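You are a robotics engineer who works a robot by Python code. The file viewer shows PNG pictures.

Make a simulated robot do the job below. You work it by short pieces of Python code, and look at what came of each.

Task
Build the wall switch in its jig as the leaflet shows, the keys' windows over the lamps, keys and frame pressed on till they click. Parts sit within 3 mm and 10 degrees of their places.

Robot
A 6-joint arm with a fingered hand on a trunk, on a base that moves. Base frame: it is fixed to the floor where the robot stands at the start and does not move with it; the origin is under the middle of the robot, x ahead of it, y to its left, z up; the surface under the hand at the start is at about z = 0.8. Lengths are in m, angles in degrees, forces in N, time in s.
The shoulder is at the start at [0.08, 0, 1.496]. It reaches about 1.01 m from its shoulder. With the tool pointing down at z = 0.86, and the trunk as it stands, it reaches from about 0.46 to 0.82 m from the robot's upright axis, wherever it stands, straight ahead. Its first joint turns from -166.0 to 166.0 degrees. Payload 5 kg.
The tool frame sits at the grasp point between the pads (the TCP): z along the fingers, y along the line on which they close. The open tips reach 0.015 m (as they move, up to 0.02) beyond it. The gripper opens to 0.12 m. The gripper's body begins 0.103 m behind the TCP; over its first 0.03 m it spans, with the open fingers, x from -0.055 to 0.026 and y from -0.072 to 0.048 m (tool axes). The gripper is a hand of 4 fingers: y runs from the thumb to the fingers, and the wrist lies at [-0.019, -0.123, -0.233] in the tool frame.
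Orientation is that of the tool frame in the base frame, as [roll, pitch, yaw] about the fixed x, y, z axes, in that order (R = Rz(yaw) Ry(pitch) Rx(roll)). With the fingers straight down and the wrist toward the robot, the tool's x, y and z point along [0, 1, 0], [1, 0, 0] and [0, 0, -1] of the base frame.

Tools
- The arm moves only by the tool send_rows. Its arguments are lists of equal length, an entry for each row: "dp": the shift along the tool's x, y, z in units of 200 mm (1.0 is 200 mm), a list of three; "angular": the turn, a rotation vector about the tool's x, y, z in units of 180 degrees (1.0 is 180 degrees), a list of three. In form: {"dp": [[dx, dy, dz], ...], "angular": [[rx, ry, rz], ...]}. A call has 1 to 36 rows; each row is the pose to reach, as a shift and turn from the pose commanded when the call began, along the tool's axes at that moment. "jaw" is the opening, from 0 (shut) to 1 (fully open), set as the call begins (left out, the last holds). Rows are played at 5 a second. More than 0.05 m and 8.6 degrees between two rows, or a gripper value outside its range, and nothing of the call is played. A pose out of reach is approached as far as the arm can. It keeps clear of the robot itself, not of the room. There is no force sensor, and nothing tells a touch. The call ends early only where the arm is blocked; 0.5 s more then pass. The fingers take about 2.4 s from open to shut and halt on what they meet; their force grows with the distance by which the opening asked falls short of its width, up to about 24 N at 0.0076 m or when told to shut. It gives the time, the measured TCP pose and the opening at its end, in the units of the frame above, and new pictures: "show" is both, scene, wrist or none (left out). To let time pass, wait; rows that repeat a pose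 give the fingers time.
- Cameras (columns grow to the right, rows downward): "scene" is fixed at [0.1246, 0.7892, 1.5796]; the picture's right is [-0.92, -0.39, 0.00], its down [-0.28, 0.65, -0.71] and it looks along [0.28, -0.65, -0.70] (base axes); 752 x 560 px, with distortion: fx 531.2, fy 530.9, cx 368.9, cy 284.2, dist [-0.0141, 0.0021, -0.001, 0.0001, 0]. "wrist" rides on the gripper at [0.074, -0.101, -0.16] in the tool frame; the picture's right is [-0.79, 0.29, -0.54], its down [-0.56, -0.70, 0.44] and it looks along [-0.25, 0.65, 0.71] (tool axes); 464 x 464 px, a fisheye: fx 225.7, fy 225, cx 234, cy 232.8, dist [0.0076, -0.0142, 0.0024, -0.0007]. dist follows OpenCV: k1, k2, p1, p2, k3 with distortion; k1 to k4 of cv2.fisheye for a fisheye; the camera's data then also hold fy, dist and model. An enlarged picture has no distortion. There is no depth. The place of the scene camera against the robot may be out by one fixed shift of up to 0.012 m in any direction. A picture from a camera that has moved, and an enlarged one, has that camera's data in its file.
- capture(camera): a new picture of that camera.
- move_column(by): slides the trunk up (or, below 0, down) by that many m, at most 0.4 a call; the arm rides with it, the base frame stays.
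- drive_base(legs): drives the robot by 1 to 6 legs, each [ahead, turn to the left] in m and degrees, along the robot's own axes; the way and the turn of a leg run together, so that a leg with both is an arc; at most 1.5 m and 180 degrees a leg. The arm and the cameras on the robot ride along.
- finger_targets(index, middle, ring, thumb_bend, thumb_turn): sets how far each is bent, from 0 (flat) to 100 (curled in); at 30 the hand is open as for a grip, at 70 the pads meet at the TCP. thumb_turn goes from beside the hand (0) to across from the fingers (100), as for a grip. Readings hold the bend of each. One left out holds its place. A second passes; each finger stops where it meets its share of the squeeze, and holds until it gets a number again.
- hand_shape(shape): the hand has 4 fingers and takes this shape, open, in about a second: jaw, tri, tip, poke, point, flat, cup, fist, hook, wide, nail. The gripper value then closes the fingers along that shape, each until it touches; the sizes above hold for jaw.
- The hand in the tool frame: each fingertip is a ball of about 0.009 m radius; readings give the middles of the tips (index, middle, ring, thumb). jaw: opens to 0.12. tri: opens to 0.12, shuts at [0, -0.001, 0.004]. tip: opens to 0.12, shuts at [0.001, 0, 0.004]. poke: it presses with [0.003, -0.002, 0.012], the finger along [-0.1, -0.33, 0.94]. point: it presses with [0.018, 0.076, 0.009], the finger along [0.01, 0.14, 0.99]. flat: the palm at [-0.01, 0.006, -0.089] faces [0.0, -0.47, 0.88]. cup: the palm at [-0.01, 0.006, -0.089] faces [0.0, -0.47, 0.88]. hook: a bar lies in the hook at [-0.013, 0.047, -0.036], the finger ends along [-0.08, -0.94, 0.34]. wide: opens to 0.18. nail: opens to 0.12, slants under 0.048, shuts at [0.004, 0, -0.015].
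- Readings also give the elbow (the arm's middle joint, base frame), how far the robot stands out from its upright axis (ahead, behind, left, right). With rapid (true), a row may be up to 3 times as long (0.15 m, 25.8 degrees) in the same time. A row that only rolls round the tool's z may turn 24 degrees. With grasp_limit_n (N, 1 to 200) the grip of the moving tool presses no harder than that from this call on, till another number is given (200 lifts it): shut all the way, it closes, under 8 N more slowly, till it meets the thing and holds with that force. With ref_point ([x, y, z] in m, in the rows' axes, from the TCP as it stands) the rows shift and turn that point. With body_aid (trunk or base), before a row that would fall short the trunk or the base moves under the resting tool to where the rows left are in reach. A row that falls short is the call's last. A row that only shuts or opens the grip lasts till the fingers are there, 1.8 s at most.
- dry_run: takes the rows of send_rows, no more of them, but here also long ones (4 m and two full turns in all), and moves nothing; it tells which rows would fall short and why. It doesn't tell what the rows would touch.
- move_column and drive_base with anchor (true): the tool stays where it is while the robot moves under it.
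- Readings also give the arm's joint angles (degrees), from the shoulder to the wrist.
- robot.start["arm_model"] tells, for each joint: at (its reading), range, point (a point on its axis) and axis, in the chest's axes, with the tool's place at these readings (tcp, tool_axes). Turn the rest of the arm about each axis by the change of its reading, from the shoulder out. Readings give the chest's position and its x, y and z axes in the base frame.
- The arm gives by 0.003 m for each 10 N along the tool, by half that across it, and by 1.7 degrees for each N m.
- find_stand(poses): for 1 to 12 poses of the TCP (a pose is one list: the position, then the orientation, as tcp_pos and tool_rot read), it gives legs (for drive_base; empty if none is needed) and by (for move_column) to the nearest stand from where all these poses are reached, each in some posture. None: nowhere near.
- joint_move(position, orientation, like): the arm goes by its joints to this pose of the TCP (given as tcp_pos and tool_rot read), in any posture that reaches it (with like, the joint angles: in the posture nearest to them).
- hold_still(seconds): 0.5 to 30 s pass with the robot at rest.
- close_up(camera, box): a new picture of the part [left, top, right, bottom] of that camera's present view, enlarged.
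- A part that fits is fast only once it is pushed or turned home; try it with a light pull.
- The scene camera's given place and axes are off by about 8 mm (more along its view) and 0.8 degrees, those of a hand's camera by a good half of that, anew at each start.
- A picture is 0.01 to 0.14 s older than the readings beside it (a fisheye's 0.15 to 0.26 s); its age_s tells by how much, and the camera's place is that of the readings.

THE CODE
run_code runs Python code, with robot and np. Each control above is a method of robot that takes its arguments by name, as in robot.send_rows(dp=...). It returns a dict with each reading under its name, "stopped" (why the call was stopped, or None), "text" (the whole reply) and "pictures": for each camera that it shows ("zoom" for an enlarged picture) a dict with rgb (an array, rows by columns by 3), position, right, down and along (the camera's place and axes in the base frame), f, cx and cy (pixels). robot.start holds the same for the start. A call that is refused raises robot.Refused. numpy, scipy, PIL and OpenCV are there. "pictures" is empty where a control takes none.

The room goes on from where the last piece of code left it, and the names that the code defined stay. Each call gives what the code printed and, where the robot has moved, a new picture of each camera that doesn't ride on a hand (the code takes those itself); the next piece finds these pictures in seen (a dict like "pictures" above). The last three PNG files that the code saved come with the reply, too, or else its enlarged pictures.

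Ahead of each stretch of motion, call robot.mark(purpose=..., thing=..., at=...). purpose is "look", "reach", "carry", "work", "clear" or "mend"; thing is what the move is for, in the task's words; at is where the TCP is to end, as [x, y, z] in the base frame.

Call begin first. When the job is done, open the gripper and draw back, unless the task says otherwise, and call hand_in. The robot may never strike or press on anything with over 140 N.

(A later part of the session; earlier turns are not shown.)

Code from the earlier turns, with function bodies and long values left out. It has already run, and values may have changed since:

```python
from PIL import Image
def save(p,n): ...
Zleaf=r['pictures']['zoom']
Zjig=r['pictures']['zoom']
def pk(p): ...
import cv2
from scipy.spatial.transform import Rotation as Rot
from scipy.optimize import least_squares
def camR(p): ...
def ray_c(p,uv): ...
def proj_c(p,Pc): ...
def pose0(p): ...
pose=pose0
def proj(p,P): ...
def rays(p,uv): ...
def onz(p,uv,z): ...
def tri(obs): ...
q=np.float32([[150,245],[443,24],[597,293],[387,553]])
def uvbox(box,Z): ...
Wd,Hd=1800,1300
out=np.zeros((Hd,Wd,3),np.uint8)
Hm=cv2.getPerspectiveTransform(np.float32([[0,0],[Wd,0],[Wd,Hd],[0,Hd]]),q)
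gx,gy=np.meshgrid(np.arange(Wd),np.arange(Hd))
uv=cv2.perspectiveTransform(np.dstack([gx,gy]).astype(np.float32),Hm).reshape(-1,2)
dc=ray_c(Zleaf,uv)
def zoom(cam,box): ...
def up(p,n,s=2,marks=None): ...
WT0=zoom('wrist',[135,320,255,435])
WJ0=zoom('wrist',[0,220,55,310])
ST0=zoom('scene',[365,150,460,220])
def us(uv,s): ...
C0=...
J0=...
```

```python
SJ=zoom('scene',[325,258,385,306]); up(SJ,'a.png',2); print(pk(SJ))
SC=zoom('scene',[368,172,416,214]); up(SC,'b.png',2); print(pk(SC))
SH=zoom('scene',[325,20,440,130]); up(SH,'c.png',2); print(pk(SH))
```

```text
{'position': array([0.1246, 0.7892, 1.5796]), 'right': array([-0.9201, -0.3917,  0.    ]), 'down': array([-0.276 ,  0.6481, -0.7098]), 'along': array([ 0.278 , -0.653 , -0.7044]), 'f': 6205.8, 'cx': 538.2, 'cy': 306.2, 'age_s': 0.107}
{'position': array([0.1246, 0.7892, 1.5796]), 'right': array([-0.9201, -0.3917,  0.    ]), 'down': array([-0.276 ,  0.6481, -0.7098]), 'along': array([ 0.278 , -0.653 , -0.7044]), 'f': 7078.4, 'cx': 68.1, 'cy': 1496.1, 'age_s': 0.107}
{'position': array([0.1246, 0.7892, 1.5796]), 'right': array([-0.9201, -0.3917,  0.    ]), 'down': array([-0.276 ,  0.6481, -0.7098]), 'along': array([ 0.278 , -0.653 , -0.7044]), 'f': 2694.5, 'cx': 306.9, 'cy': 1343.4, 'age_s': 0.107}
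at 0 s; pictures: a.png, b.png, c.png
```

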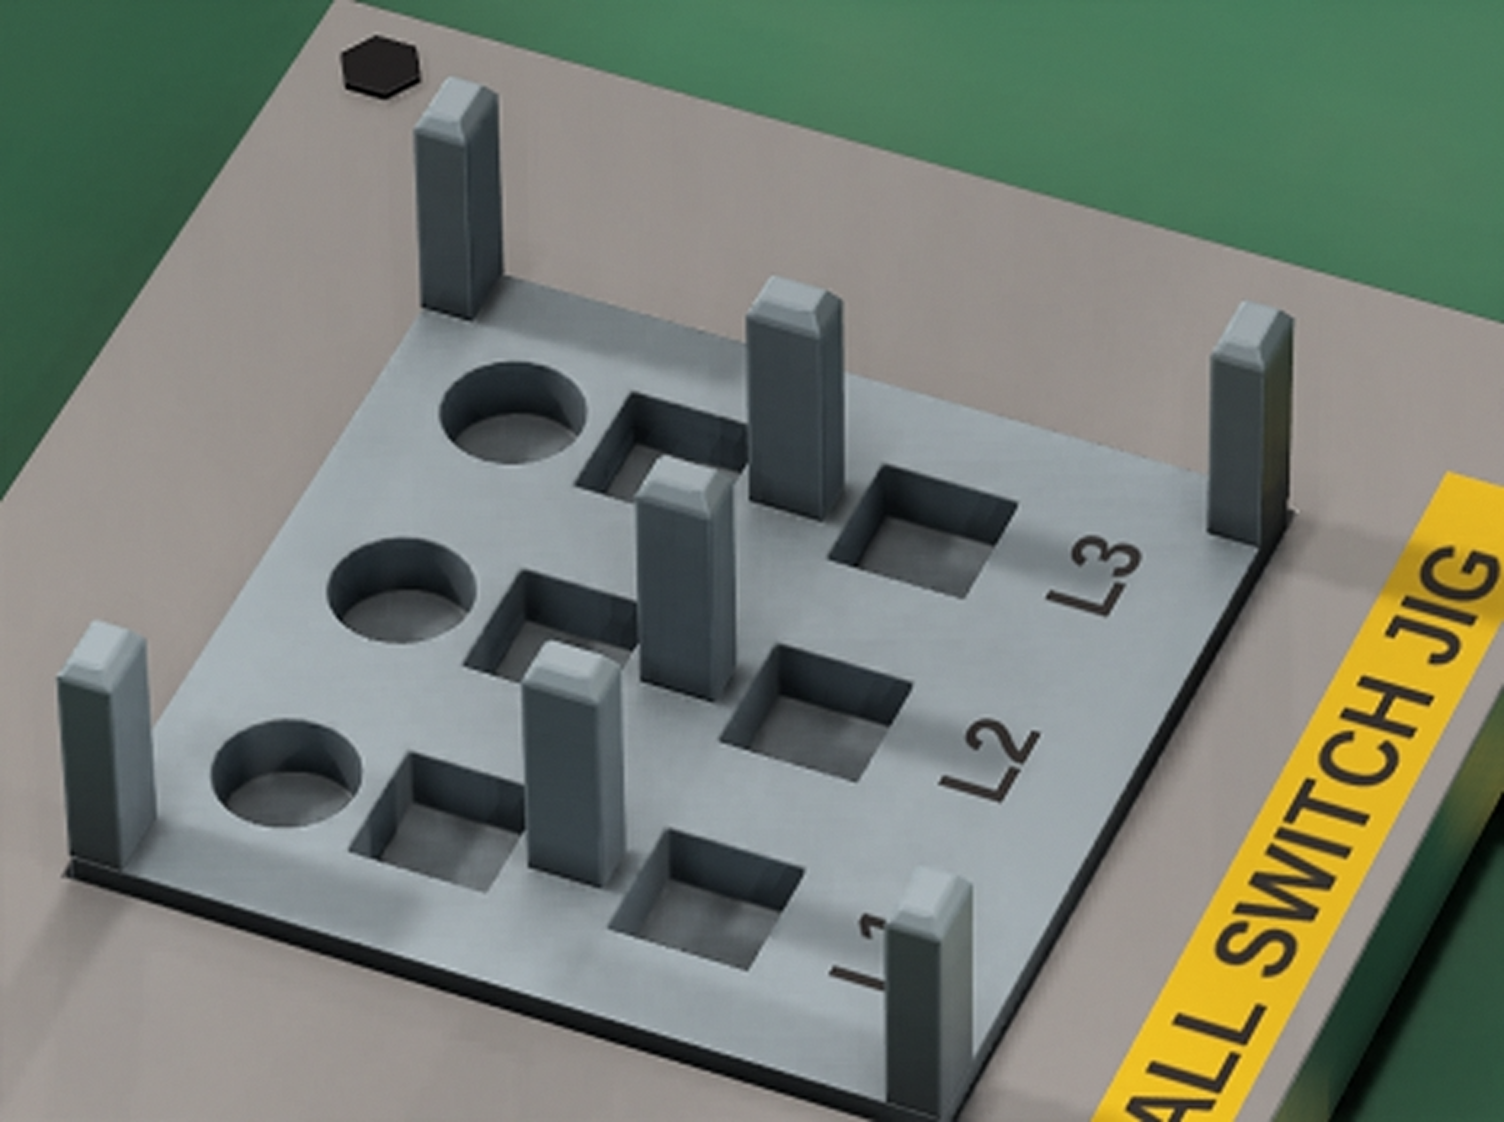

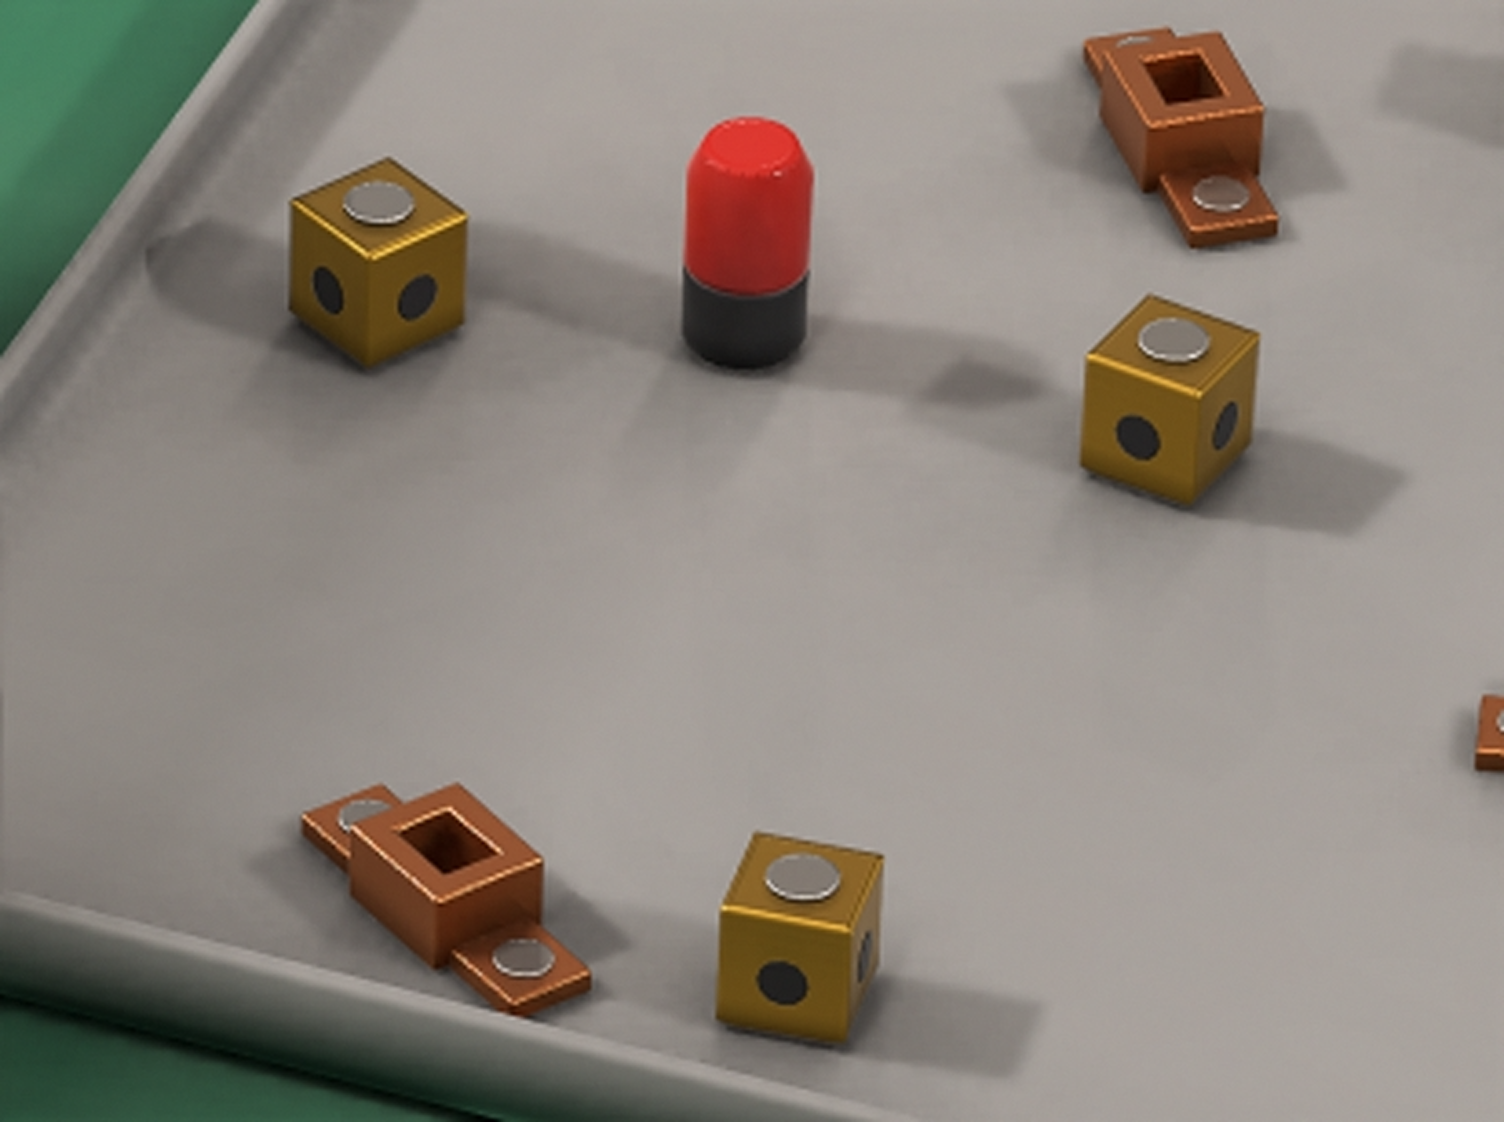

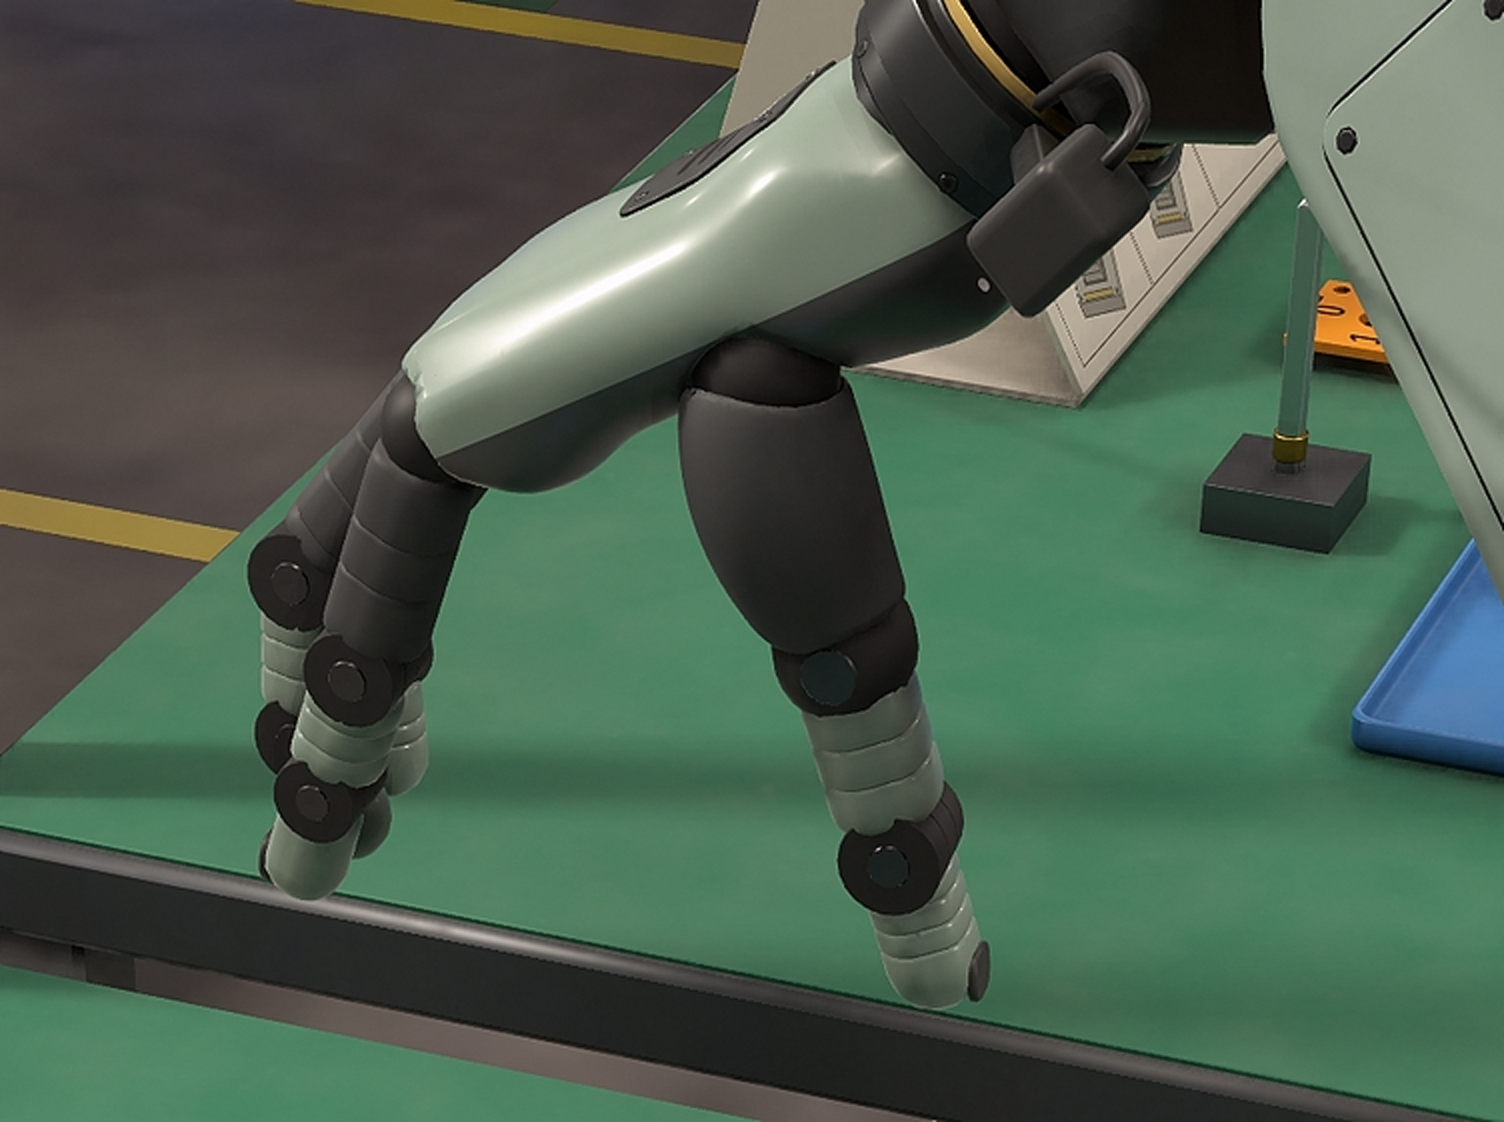

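```python
def height(p,top,bot,z):
    B=onz(p,bot,z)[0]; o,d=rays(p,top); d=d[0]
    t=np.dot((B-o)[:2],d[:2])/np.dot(d[:2],d[:2]); return (o+d*t)[2]-z
def quad(P):
    return np.round([np.linalg.norm(P[i]-P[(i+1)%len(P)])*1000 for i in range(len(P))],1)
zb=0.815
pk_={'n3':[(884,464),(1019,502),(965,598),(828,558)],'n2':[(778,644),(914,683),(858,781),(720,741)],'n1':[(668,828),(806,869),(748,969),(608,927)],
'f1':[(411,752),(486,891),(349,851)],'f2':[(523,570),(463,664)],'f3':[(632,392),(574,486)]}
for k,v in pk_.items():
    P=onz(SJ,us(v,2),zb); print(k,P.mean(0),quad(P),P[:,:2].round(4).tolist())
print('round',onz(SJ,us([(513,412),(402,590),(286,773),(440,412),(587,412)],2),zb))
print('post1',onz(SJ,us([(528,866),(602,887),(627,846)],2),zb), height(SJ,us((596,706),2),us((602,887),2),zb),height(SJ,us((590,675),2),us((602,887),2),zb))
print('post3',onz(SJ,us([(750,498),(823,519),(846,482)],2),zb))
print('cpost FR',onz(SJ,us([(421,305),(471,320),(503,272)],2),zb),height(SJ,us((464,141),2),us((471,320),2),zb))
print('cpost NR',onz(SJ,us([(1208,531),(1256,545),(1286,497)],2),zb))
print('cpost FL',onz(SJ,us([(71,856),(121,870),(157,818)],2),zb))
print('depth',height(SJ,us((884,464),2),us((885,508),2),zb-0.005))
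zt=0.803
h=height(SC,us((851,924),2),us((848,1043),2),zt);print('cube h',h,quad(onz(SC,us([(756,832),(884,852),(851,924),(720,905)],2),zt+h)))
h=height(SC,us((442,901),2),us((441,966),2),zt);print('rocker h',h,quad(onz(SC,us([(457,784),(543,858),(442,901),(352,824)],2),zt+h)),quad(onz(SC,us([(452,808),(502,850),(444,873),(394,831)],2),zt+h)))
print(quad(onz(SC,us([(382,785),(591,975),(512,1006),(303,817)],2),zt+.002)))
print('lamp',quad(onz(SC,us([(683,325),(806,330)],2),zt)),height(SC,us((750,146),2),us((744,328),2),zt),height(SC,us((746,292),2),us((744,367),2),zt))
```

```text
n3 [0.4428 0.0761 0.815 ] [12.9 12.9 13.1 12.8] [[0.4494, 0.0698], [0.4365, 0.0696], [0.4361, 0.0825], [0.4492, 0.0826]]
n2 [0.4423 0.1004 0.815 ] [12.8 12.8 12.9 12.8] [[0.4488, 0.0941], [0.436, 0.0939], [0.4357, 0.1067], [0.4486, 0.1069]]
n1 [0.4419 0.1246 0.815 ] [12.9 12.7 13.  12.7] [[0.4484, 0.1183], [0.4355, 0.1181], [0.4353, 0.1308], [0.4483, 0.131]]
f1 [0.4683 0.1271 0.815 ] [18.1 12.8 12.9] [[0.4727, 0.1186], [0.4596, 0.1312], [0.4725, 0.1315]]
f2 [0.4731 0.1008 0.815 ] [12.6 12.6] [[0.4732, 0.0945], [0.4731, 0.1071]]
f3 [0.4736 0.0767 0.815 ] [12.9 12.9] [[0.4738, 0.0702], [0.4735, 0.0831]]
round [[0.4824 0.0767 0.815 ]
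 [0.4819 0.1009 0.815 ]
 [0.4815 0.1252 0.815 ]
 [0.4884 0.0792 0.815 ]
 [0.4764 0.0741 0.815 ]]
post1 [[0.4576 0.1271 0.815 ]
 [0.4507 0.1269 0.815 ]
 [0.4508 0.1216 0.815 ]] 0.021974571963090606 0.02569721356804311
post3 [[0.4586 0.0784 0.815 ]
 [0.4516 0.0783 0.815 ]
 [0.4516 0.0732 0.815 ]]
cpost FR [[0.4959 0.0673 0.815 ]
 [0.4909 0.0674 0.815 ]
 [0.4909 0.0605 0.815 ]] 0.02176244196253596
cpost NR [[0.4198 0.0664 0.815 ]
 [0.4152 0.0664 0.815 ]
 [0.4151 0.0598 0.815 ]]
cpost FL [[0.4941 0.1414 0.815 ]
 [0.4895 0.1412 0.815 ]
 [0.4894 0.1344 0.815 ]]
depth 0.005439450454712391
cube h 0.013230810844827579 [11.9 11.3 12.  11.6]
rocker h 0.007267590603442509 [13.7 11.4 14.2 11.5] [7.8 6.4 7.8 6.4]
[34.5  8.6 34.3  8.8]
lamp [11.8 11.8] 0.020540751494896092 0.008506715285295785
at 0 s; pictures: none, as the robot has not moved
```

```python
LOG=[]
def show(r,keys=('t','tcp_pos','tool_rot','finger_gap','bend','fingertips','joint angles','stopped')):
    global cur
    cur=r; LOG.append({k:v for k,v in r.items() if k!='pictures'})
    print({k:r.get(k) for k in keys})
robot.mark(purpose='reach',thing='first terminal',at=[0.465,-0.19,0.81])
r=robot.hand_shape(shape='nail'); show(r)
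SH1=zoom('scene',[325,20,440,130]); up(SH1,'a.png',2)
r=robot.capture(camera='wrist'); up(r['pictures']['wrist'],'b.png',2); print(r['text'])
```

```text
{'t': 0.9, 'tcp_pos': [0.5261, -0.1944, 1.0489], 'tool_rot': [180.0, 0.0, 90.0], 'finger_gap': 0.1162, 'bend': [32.0, 90.0, 94.0, 30.0, 97.0], 'fingertips': [[0.0002, 0.0643, 0.0054], [-0.0123, -0.0039, -0.0496], [-0.0324, -0.0087, -0.0629], [-0.0001, -0.0697, 0.0015]], 'joint angles': [33.4, 8.4, 0.0, 120.5, 19.5, -96.4, -25.5], 'stopped': None}
taken
at 1 s; pictures: scene, a.png, b.png
```

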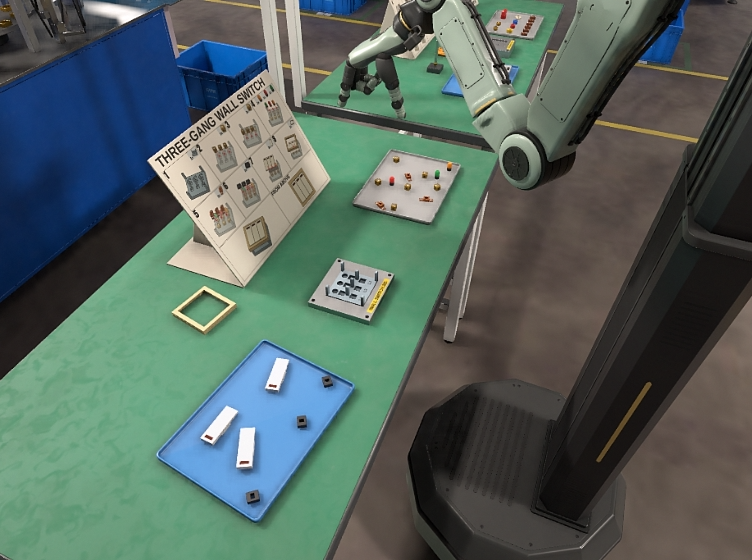

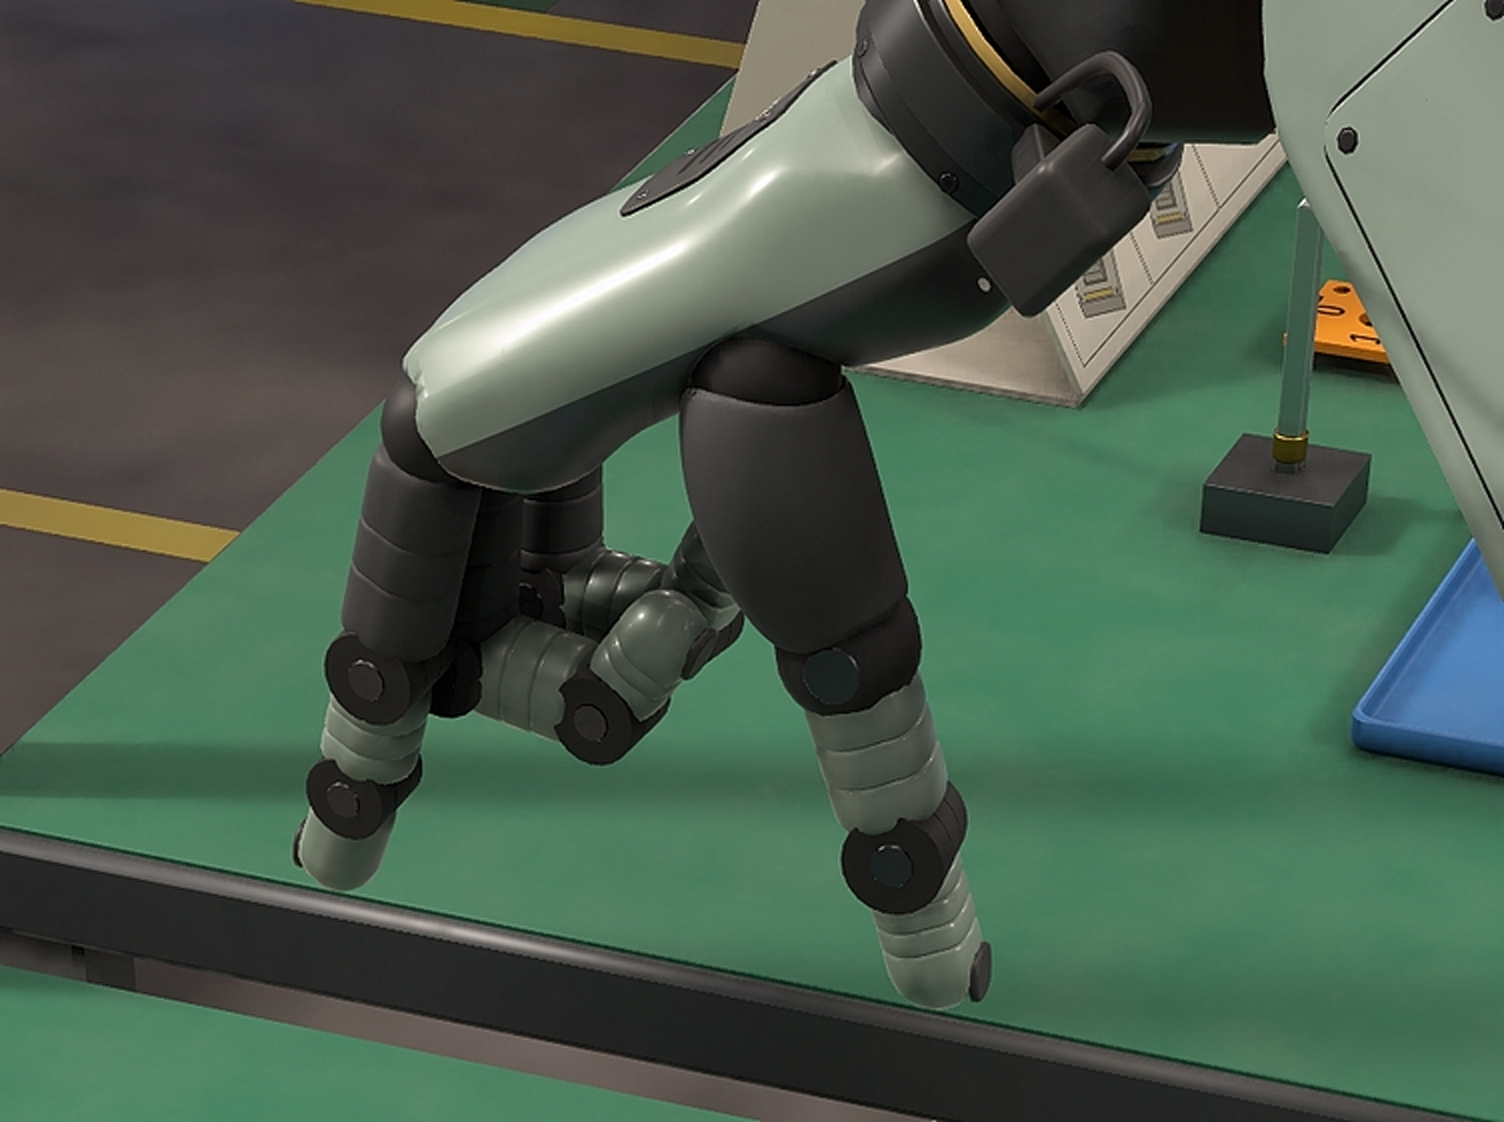

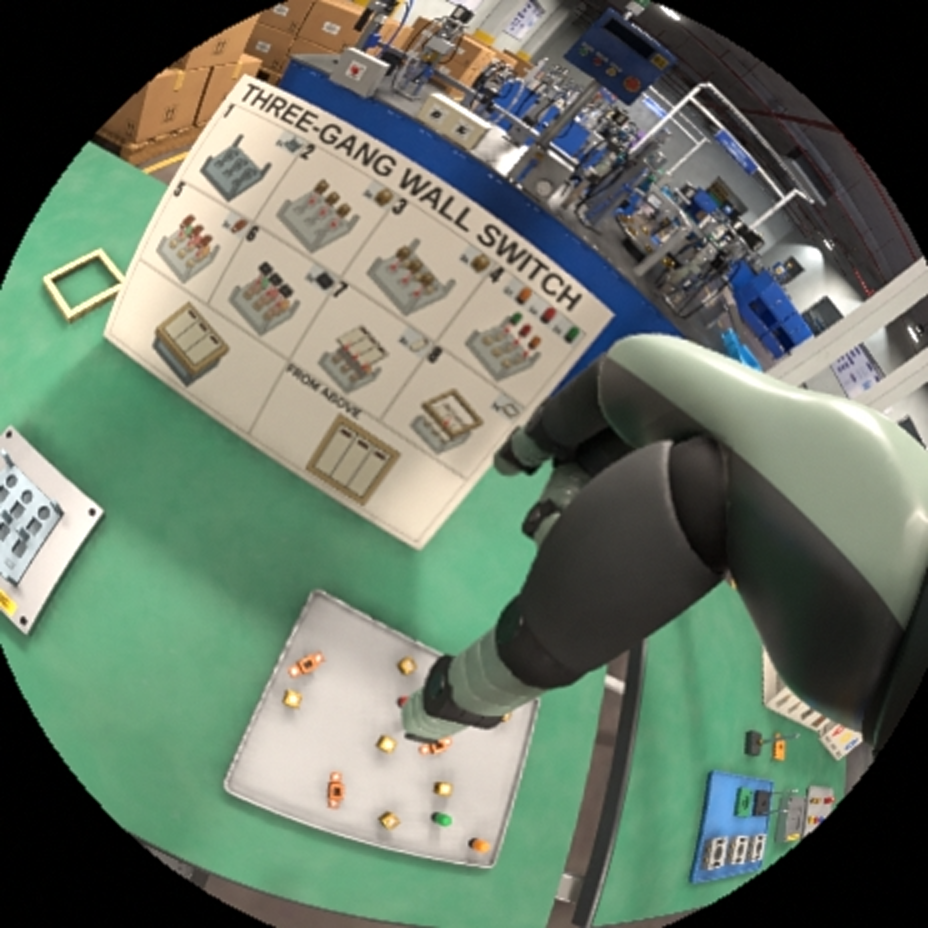

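```python
from scipy.spatial.transform import Slerp
def RPY(a): return Rot.from_euler('xyz',a,degrees=True)
def Ry_(yaw,tilt=0,roll=0):
    # tool down, heading yaw; tilt about tool y, roll about tool x
    return RPY([180,0,yaw])*Rot.from_euler('y',tilt,degrees=True)*Rot.from_euler('x',roll,degrees=True)
CMD=[np.array([0.5262,-0.1944,1.0488]),RPY([180,0,90])]
def rel(poses):
    p0,R0=CMD
    return dict(dp=[(R0.inv().apply(p-p0)/0.2).tolist() for p,R in poses],angular=[((R0.inv()*R).as_rotvec()/np.pi).tolist() for p,R in poses])
def dry(poses):
    r=robot.dry_run(**rel([(np.array(p,float),R) for p,R in poses])); return r['text']
for nm,p,yaw in [('jig',[0.46,0.10,0.83],181),('jig',[0.46,0.10,0.83],1),('jig',[0.46,0.10,0.83],91),('F',[0.465,-0.19,0.81],190),('E',[0.39,-0.31,0.81],150),('or',[0.38,-0.39,0.81],150),('or',[0.38,-0.39,0.81],180),('A',[0.53,-0.39,0.81],150),('A',[0.53,-0.39,0.81],215)]:
    print(nm,yaw,dry([(np.array(p)+[0,0,.1],Ry_(yaw)),(p,Ry_(yaw))]))
def yawof(P): 
    a=[np.degrees(np.arctan2(*(P[(i+1)%4]-P[i])[[1,0]])) for i in range(4)]
    return np.degrees(np.angle(np.mean(np.exp(4j*np.radians(a)))))/4
for k,v in {'F':[(756,832),(884,852),(851,924),(720,905)],'B':[(387,156),(467,214),(372,256),(291,201)],'C':[(1151,294),(1261,331),(1197,396),(1086,355)]}.items():
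    P=onz(SC,us(v,2),0.816); print(k,P.mean(0),yawof(P),quad(P))
```

```text
jig 181 every row is in reach
fingertips at the last pose, as now bent (base frame): [[0.458, 0.165, 0.825], [0.471, 0.097, 0.88], [0.492, 0.092, 0.893], [0.461, 0.031, 0.829]]
jig 1 would fall short: row 1, 2 (row 1: joint 5 at its end (1 is at the shoulder); short by 0.044 m and 12.0 degrees; another posture of the arm reaches the last pose; with body_aid the robot looks for a place from which the rows are in reach)
fingertips at the last pose, as now bent (base frame): [[0.46, 0.037, 0.826], [0.447, 0.104, 0.88], [0.426, 0.109, 0.893], [0.458, 0.171, 0.828]]
jig 91 every row is in reach
fingertips at the last pose, as now bent (base frame): [[0.523, 0.102, 0.825], [0.456, 0.088, 0.88], [0.451, 0.067, 0.894], [0.389, 0.099, 0.829]]
F 190 would fall short: row 1, 2 (row 1: joint 5 at its end (1 is at the shoulder); short by 0.045 m and 31.0 degrees; another posture of the arm reaches the last pose; with body_aid the robot looks for a place from which the rows are in reach)
fingertips at the last pose, as now bent (base frame): [[0.453, -0.126, 0.806], [0.477, -0.191, 0.861], [0.498, -0.193, 0.874], [0.476, -0.258, 0.809]]
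E 150 every row is in reach
fingertips at the last pose, as now bent (base frame): [[0.421, -0.254, 0.806], [0.398, -0.319, 0.861], [0.413, -0.334, 0.874], [0.354, -0.37, 0.809]]
or 150 every row is in reach
fingertips at the last pose, as now bent (base frame): [[0.411, -0.334, 0.806], [0.388, -0.399, 0.861], [0.403, -0.414, 0.874], [0.344, -0.45, 0.809]]
or 180 would fall short: row 1, 2 (row 1: joint 5 at its end (1 is at the shoulder); short by 0.11 m and 36.0 degrees; the last pose is in reach with the trunk moved by -0.05 m; with body_aid the robot looks for a place from which the rows are in reach)
fingertips at the last pose, as now bent (base frame): [[0.379, -0.325, 0.806], [0.391, -0.393, 0.861], [0.412, -0.398, 0.874], [0.379, -0.459, 0.809]]
A 150 would fall short: row 2 (row 2: the arm is stretched; short by 0.07 m and 0.0 degrees; the last pose is in reach with the trunk moved by -0.2 m; with body_aid the robot looks for a place from which the rows are in reach)
fingertips at the last pose, as now bent (base frame): [[0.561, -0.334, 0.806], [0.538, -0.399, 0.861], [0.553, -0.414, 0.874], [0.494, -0.45, 0.809]]
A 215 would fall short: row 1, 2 (row 1: the arm is stretched; short by 0.047 m and 25.0 degrees; the last pose is in reach with the trunk moved by -0.25 m; with body_aid the robot looks for a place from which the rows are in reach)
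fingertips at the last pose, as now bent (base frame): [[0.493, -0.337, 0.806], [0.541, -0.386, 0.861], [0.561, -0.378, 0.874], [0.569, -0.447, 0.809]]
F [ 0.4767 -0.1912  0.816 ] 7.118055578429732 [11.9 11.3 12.  11.6]
B [ 0.5526 -0.2753  0.816 ] -28.431468380442695 [12.4 11.6 12.  12. ]
C [ 0.4749 -0.2835  0.816 ] -9.455626449843002 [11.8 12.6 12.1 12.1]
at 1 s; pictures: scene
```

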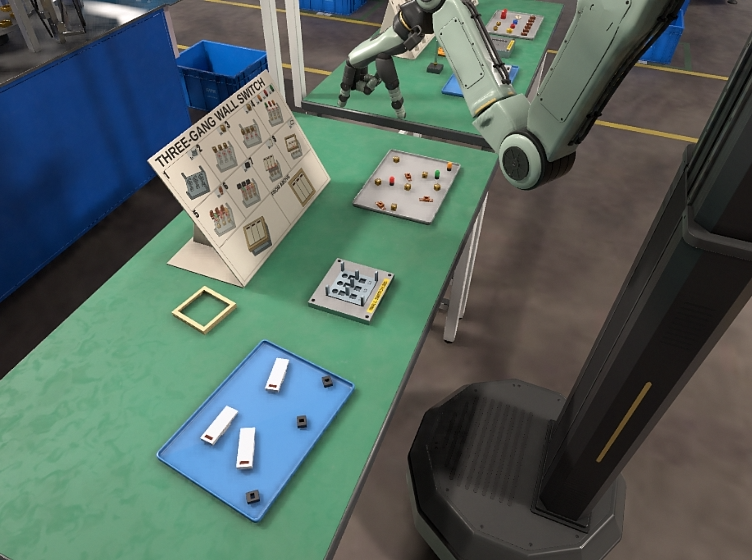

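```python
AM=robot.start['arm_model']
ax=np.array(AM['axis'],float);pt=np.array(AM['point'],float);at=np.array(AM['at']);rng=np.array(AM['range'])
idx=[0,1,3,4,5,6]
def fk(q,chest):
    p=np.array(AM['tcp']);R=Rot.from_matrix(np.array(AM['tool_axes']).T)
    for i in idx[::-1]:
        r=Rot.from_rotvec(ax[i]/np.linalg.norm(ax[i])*np.radians(q[i]-at[i]));p=pt[i]+r.apply(p-pt[i]);R=r*R
    return p+chest,R
def ik(p,R,q0,chest):
    def f(x):
        q=np.zeros(7);q[idx]=x;pp,RR=fk(q,chest);return np.r_[(pp-p)*5,(RR*R.inv()).as_rotvec()]
    s=least_squares(f,np.array(q0)[idx],method='lm');q=np.zeros(7);q[idx]=s.x;return q,np.linalg.norm(s.fun)
def track(poses,q0,chest,n=6):
    q=np.array(q0,float);p0,R0=fk(q,chest);worst=0
    for p,R in poses:
        sl=Slerp([0,1],Rot.concatenate([R0,R]))
        for t in np.linspace(0,1,n+1)[1:]:
            q,e=ik(p0+(np.array(p)-p0)*t,sl(t),q,chest);worst=max(worst,e)
        p0,R0=np.array(p),R
    return q,worst
for cz in (1.4967,1.40,1.30):
    ch=np.array([0,0.001,cz]);print('chest',cz)
    for nm,p,yaws in [('jig',[0.46,0.10,0.82],(1,91,181)),('F',[0.465,-0.19,0.81],(7,97,187)),('or',[0.38,-0.39,0.81],(60,100,140)),('A',[0.53,-0.39,0.81],(60,100,150)),('key',[0.43,0.45,0.81],(90,180))]:
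        for yaw in yaws:
            q,e=track([(p,Ry_(yaw))],at,ch); print('  ',nm,yaw,q.round(0),round(e,3))
```

```text
chest 1.4967
   jig 1 [ -32.    6.    0.   83.  -33. -107.  116.] 0.0
   jig 91 [-17. -15.   0. 105. -12. -54.  20.] 0.0
   jig 181 [  3.   3.   0.  86.  37. -93. -94.] 0.0
   F 7 [ 12.  -3.   0.  92. -36. -78.  76.] 0.0
   F 97 [ 40.  -4.   0.  93.  29. -65. -54.] 0.0
   F 187 [  37.   23.    0.   58.   27. -106. -132.] 0.0
   or 60 [ 62.   2.   0.  86.  22. -58. -39.] 0.0
   or 100 [ 67.  14.   0.  72.  37. -78. -83.] 0.0
   or 140 [  65.   29.    0.   48.   33.  -94. -117.] 0.0
   A 60 [ 46.  16.   0.  69.  13. -49. -21.] 0.0
   A 100 [ 52.  27.   0.  51.  36. -64. -75.] 0.0
   A 150 [  51.   49.    0.   12.   35.  -73. -125.] 0.13
   key 90 [-62.  16.   0.  68. -35. -69.  71.] 0.0
   key 180 [-41.  18.   0.  66.  31. -61. -59.] 0.0
chest 1.4
   jig 1 [ -32.    6.    0.   99.  -37. -121.  106.] 0.0
   jig 91 [-17. -15.   0. 121. -10. -70.  16.] 0.0
   jig 181 [   3.    4.    0.  102.   38. -105.  -84.] 0.0
   F 7 [ 12.  -3.   0. 108. -35. -91.  66.] 0.0
   F 97 [ 40.  -4.   0. 109.  27. -79. -46.] 0.0
   F 187 [  37.   21.    0.   77.   31. -122. -123.] 0.0
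   or 60 [ 62.   2.   0. 103.  20. -73. -32.] 0.0
   or 100 [ 67.  13.   0.  89.  36. -92. -73.] 0.0
   or 140 [  65.   25.    0.   70.   35. -109. -107.] 0.0
   A 60 [ 46.  15.   0.  86.  11. -66. -17.] 0.0
   A 100 [ 52.  24.   0.  72.  33. -79. -64.] 0.0
   A 150 [  51.   47.    0.   31.   34.  -93. -114.] 0.0
   key 90 [-62.  15.   0.  85. -32. -83.  61.] 0.0
   key 180 [-41.  16.   0.  84.  28. -76. -50.] 0.0
chest 1.3
   jig 1 [ -32.   10.    0.  111.  -45. -133.   92.] 0.0
   jig 91 [-17. -10.   0. 135.  -9. -89.  13.] 0.0
   jig 181 [   3.    8.    0.  115.   43. -118.  -72.] 0.0
   F 7 [  12.    2.    0.  121.  -36. -105.   56.] 0.0
   F 97 [ 40.   0.   0. 122.  26. -95. -39.] 0.0
   F 187 [  37.   23.    0.   91.   38. -135. -111.] 0.0
   or 60 [ 62.   6.   0. 115.  19. -89. -27.] 0.0
   or 100 [  67.   16.    0.  102.   37. -105.  -63.] 0.0
   or 140 [  65.   27.    0.   84.   40. -122.  -96.] 0.0
   A 60 [ 46.  18.   0.  99.  10. -81. -14.] 0.0
   A 100 [ 52.  26.   0.  86.  32. -92. -55.] 0.0
   A 150 [  51.   43.    0.   55.   37. -110. -102.] 0.0
   key 90 [-62.  18.   0.  98. -32. -96.  53.] 0.0
   key 180 [-41.  19.   0.  97.  27. -90. -42.] 0.0
at 1 s; pictures: none, as the robot has not moved
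```

```python
STOPS=[]
def meas(r=None):
    r=r or cur
    return np.array(r['tcp_pos'],float),RPY(r['tool_rot'])
def zoom_at(cam,full,P,rad,minbox=None):
    P=np.array(P,float)
    c=proj(full,P)[0]; o,R=pose(full); dist=np.linalg.norm(P-o)
    h=max(rad/dist*full['f'],(minbox or (40 if cam=='wrist' else 50))/2)
    H,W=full['rgb'].shape[:2]
    b=[max(0,c[0]-h),max(0,c[1]-h),min(W,c[0]+h),min(H,c[1]+h)]
    if b[2]-b[0]<10 or b[3]-b[1]<10: return None
    try: return zoom(cam,b)
    except robot.Refused as e:
        print('refused',e); return None
SF=robot.capture(camera='scene')['pictures']['scene']
def snap(targets,name=''):
    r=robot.capture(camera='wrist'); full=r['pictures']['wrist']
    S=dict(name=name,full=full,tool=meas(),cmd=(CMD[0].copy(),CMD[1]),tips=np.array(cur['fingertips']),q=cur['joint angles'],z={},i=len(STOPS))
    full['stop']=S['i']
    STOPS.append(S)
    for k,(P,rad) in targets.items():
        Z=zoom_at('wrist',full,P,rad)
        if Z is not None: Z['stop']=S['i']; S['z'][k]=Z
    return S
def more(S,k,P,rad):
    Z=zoom_at('wrist',S['full'],P,rad); Z['stop']=S['i']; S['z'][k]=Z; return Z
# rough places as the wrist camera has them
rough={}
for k,uv,z in [('A',(812,195),.816),('B',(593,63),.816),('C',(534,289),.816),('D',(667,430),.816),('E',(520,569),.816),('F',(306,181),.816),('R1',(352,81),.81),('R2',(654,288),.81),('R3',(382,468),.81),('Lg',(660,550),.823),('Lo',(762,668),.823)]:
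    rough[k]=onz(WT0,us(uv,2),z)[0]
rough['jig']=onz(WJ0,us((255,385),2),.815)[0]
print(rough)
TG={k:(v,0.03) for k,v in rough.items()}; TG['jig']=(rough['jig'],0.08); TG['base']=(rough['jig'],0.045)
def tipsw():
    p,R=meas(); t=np.array(cur['fingertips']); return p+R.apply(t[[0,3]])
S0=snap({**TG,'idx':(tipsw()[0],0.02),'thb':(tipsw()[1],0.02)},'start')
S0['scene']={'hand':SH1}
def rows(way,v=0.04,w=7.5,ease=True):
    # way: list of (p,R); a smooth path from CMD, at most v m and w deg a row
    P=[CMD[0]]+[np.array(p,float) for p,R in way]; Rs=[CMD[1]]+[R for p,R in way]
    out=[]
    for i in range(len(way)):
        vv=v[i] if np.ndim(v) else v
        n=int(np.ceil(max(np.linalg.norm(P[i+1]-P[i])/vv,np.degrees((Rs[i].inv()*Rs[i+1]).magnitude())/w,1e-6)))
        sl=Slerp([0,1],Rot.concatenate([Rs[i],Rs[i+1]]))
        for t in np.arange(1,n+1)/n: out.append((P[i]+(P[i+1]-P[i])*t,sl(t)))
    return out
def play(poses,**kw):
    r=robot.send_rows(**rel(poses),**kw)
    CMD[0],CMD[1]=np.array(poses[-1][0],float),poses[-1][1]
    global cur
    cur=r; LOG.append({k:v for k,v in r.items() if k!='pictures'})
    p,R=meas()
    print('t',r['t'],'tcp',p,'rot',r['tool_rot'],'err mm',((p-CMD[0])*1000).round(1),'deg',np.degrees((R*CMD[1].inv()).as_rotvec()).round(2),'gap',r['finger_gap'],'tips',np.array(r['fingertips'])[[0,3]].tolist(),'stopped',r['stopped'])
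    if r['stopped']: print(r['text'])
    return r
def go(way,v=0.04,w=7.5,**kw): return play(rows(way,v,w),**kw)
way=[([0.53,-0.24,0.95],Ry_(120))]
print(dry(way+[([0.535,-0.28,0.86],Ry_(152)),([0.535,-0.28,0.805],Ry_(152))]))
```

```text
{'A': array([ 0.527 , -0.4057,  0.816 ]), 'B': array([ 0.5327, -0.2815,  0.816 ]), 'C': array([ 0.4535, -0.2912,  0.816 ]), 'D': array([ 0.431 , -0.3623,  0.816 ]), 'E': array([ 0.3836, -0.3208,  0.816 ]), 'F': array([ 0.4549, -0.1959,  0.816 ]), 'R1': array([ 0.4889, -0.1946,  0.81  ]), 'R2': array([ 0.4703, -0.3435,  0.81  ]), 'R3': array([ 0.3941, -0.2643,  0.81  ]), 'Lg': array([ 0.4002, -0.3674,  0.823 ]), 'Lo': array([ 0.3813, -0.4199,  0.823 ]), 'jig': array([0.4341, 0.0988, 0.815 ])}
every row is in reach
fingertips at the last pose, as now bent (base frame): [[0.564, -0.223, 0.801], [0.543, -0.289, 0.856], [0.559, -0.303, 0.869], [0.501, -0.341, 0.804]]
at 1 s; pictures: scene, 060_zoom.png, 061_zoom.png, 062_zoom.png
```

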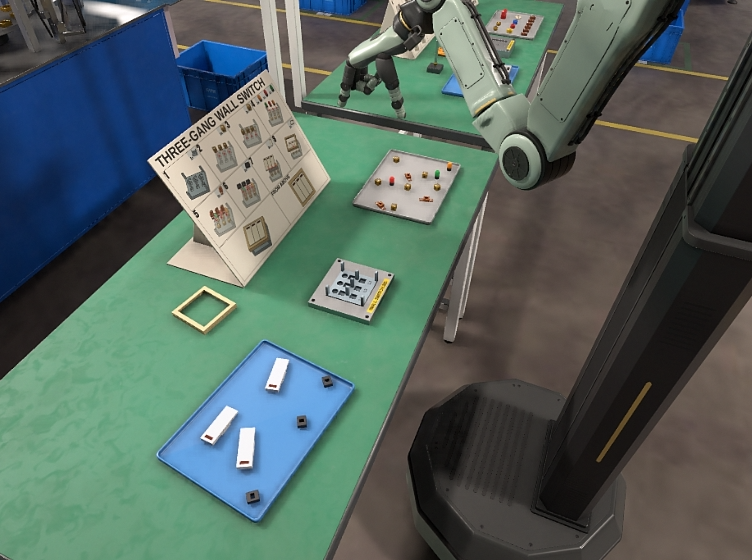

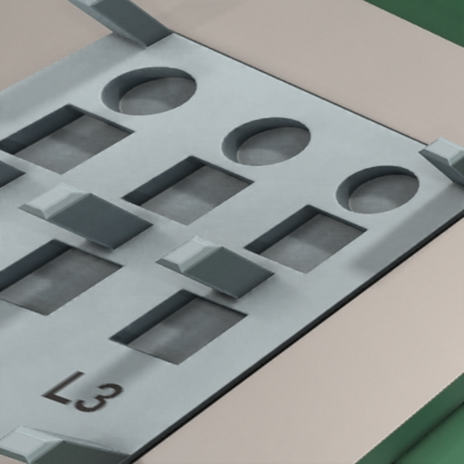

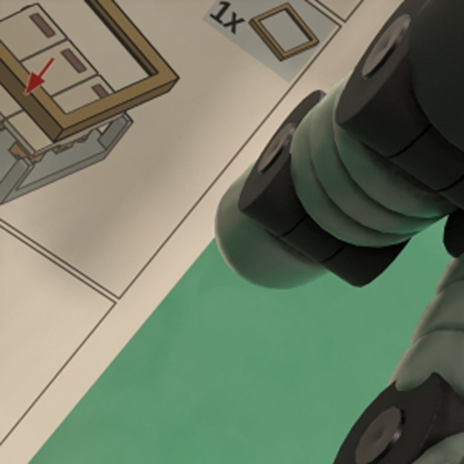

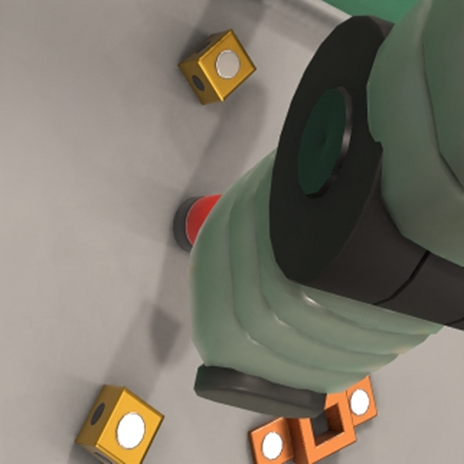

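```python
SZ={}
for k,v in rough.items():
    if k=='jig': continue
    SZ[k]=zoom_at('scene',SF,v+[0.02,0.007,0],0.04)
SZ['jig']=Zjig; SZ['base']=SJ
robot.mark(purpose='reach',thing='first terminal',at=[0.535,-0.28,0.81])
r=go(way,jaw=0.185)
S1=snap({**TG,'tips':(tipsw().mean(0),0.035)},'s1')
p=tipsw().mean(0); S1['scene']={'hand':zoom_at('scene',SF,p+[0.015,0.005,0.01],0.045)}
up(S1['scene']['hand'],'a.png',1.5); up(S1['z']['tips'],'b.png',2); up(S1['full'],'c.png',1.5)
```

```text
t 2.5 tcp [ 0.5294 -0.2384  0.9507] rot [179.7, 0.0, 120.0] err mm [-0.6  1.6  0.7] deg [ 0.15 -0.26  0.  ] gap 0.0343 tips [[0.0041, 0.0234, -0.0155], [0.0034, -0.029, -0.0163]] stopped None
at 3 s; pictures: scene, a.png, b.png, c.png
```

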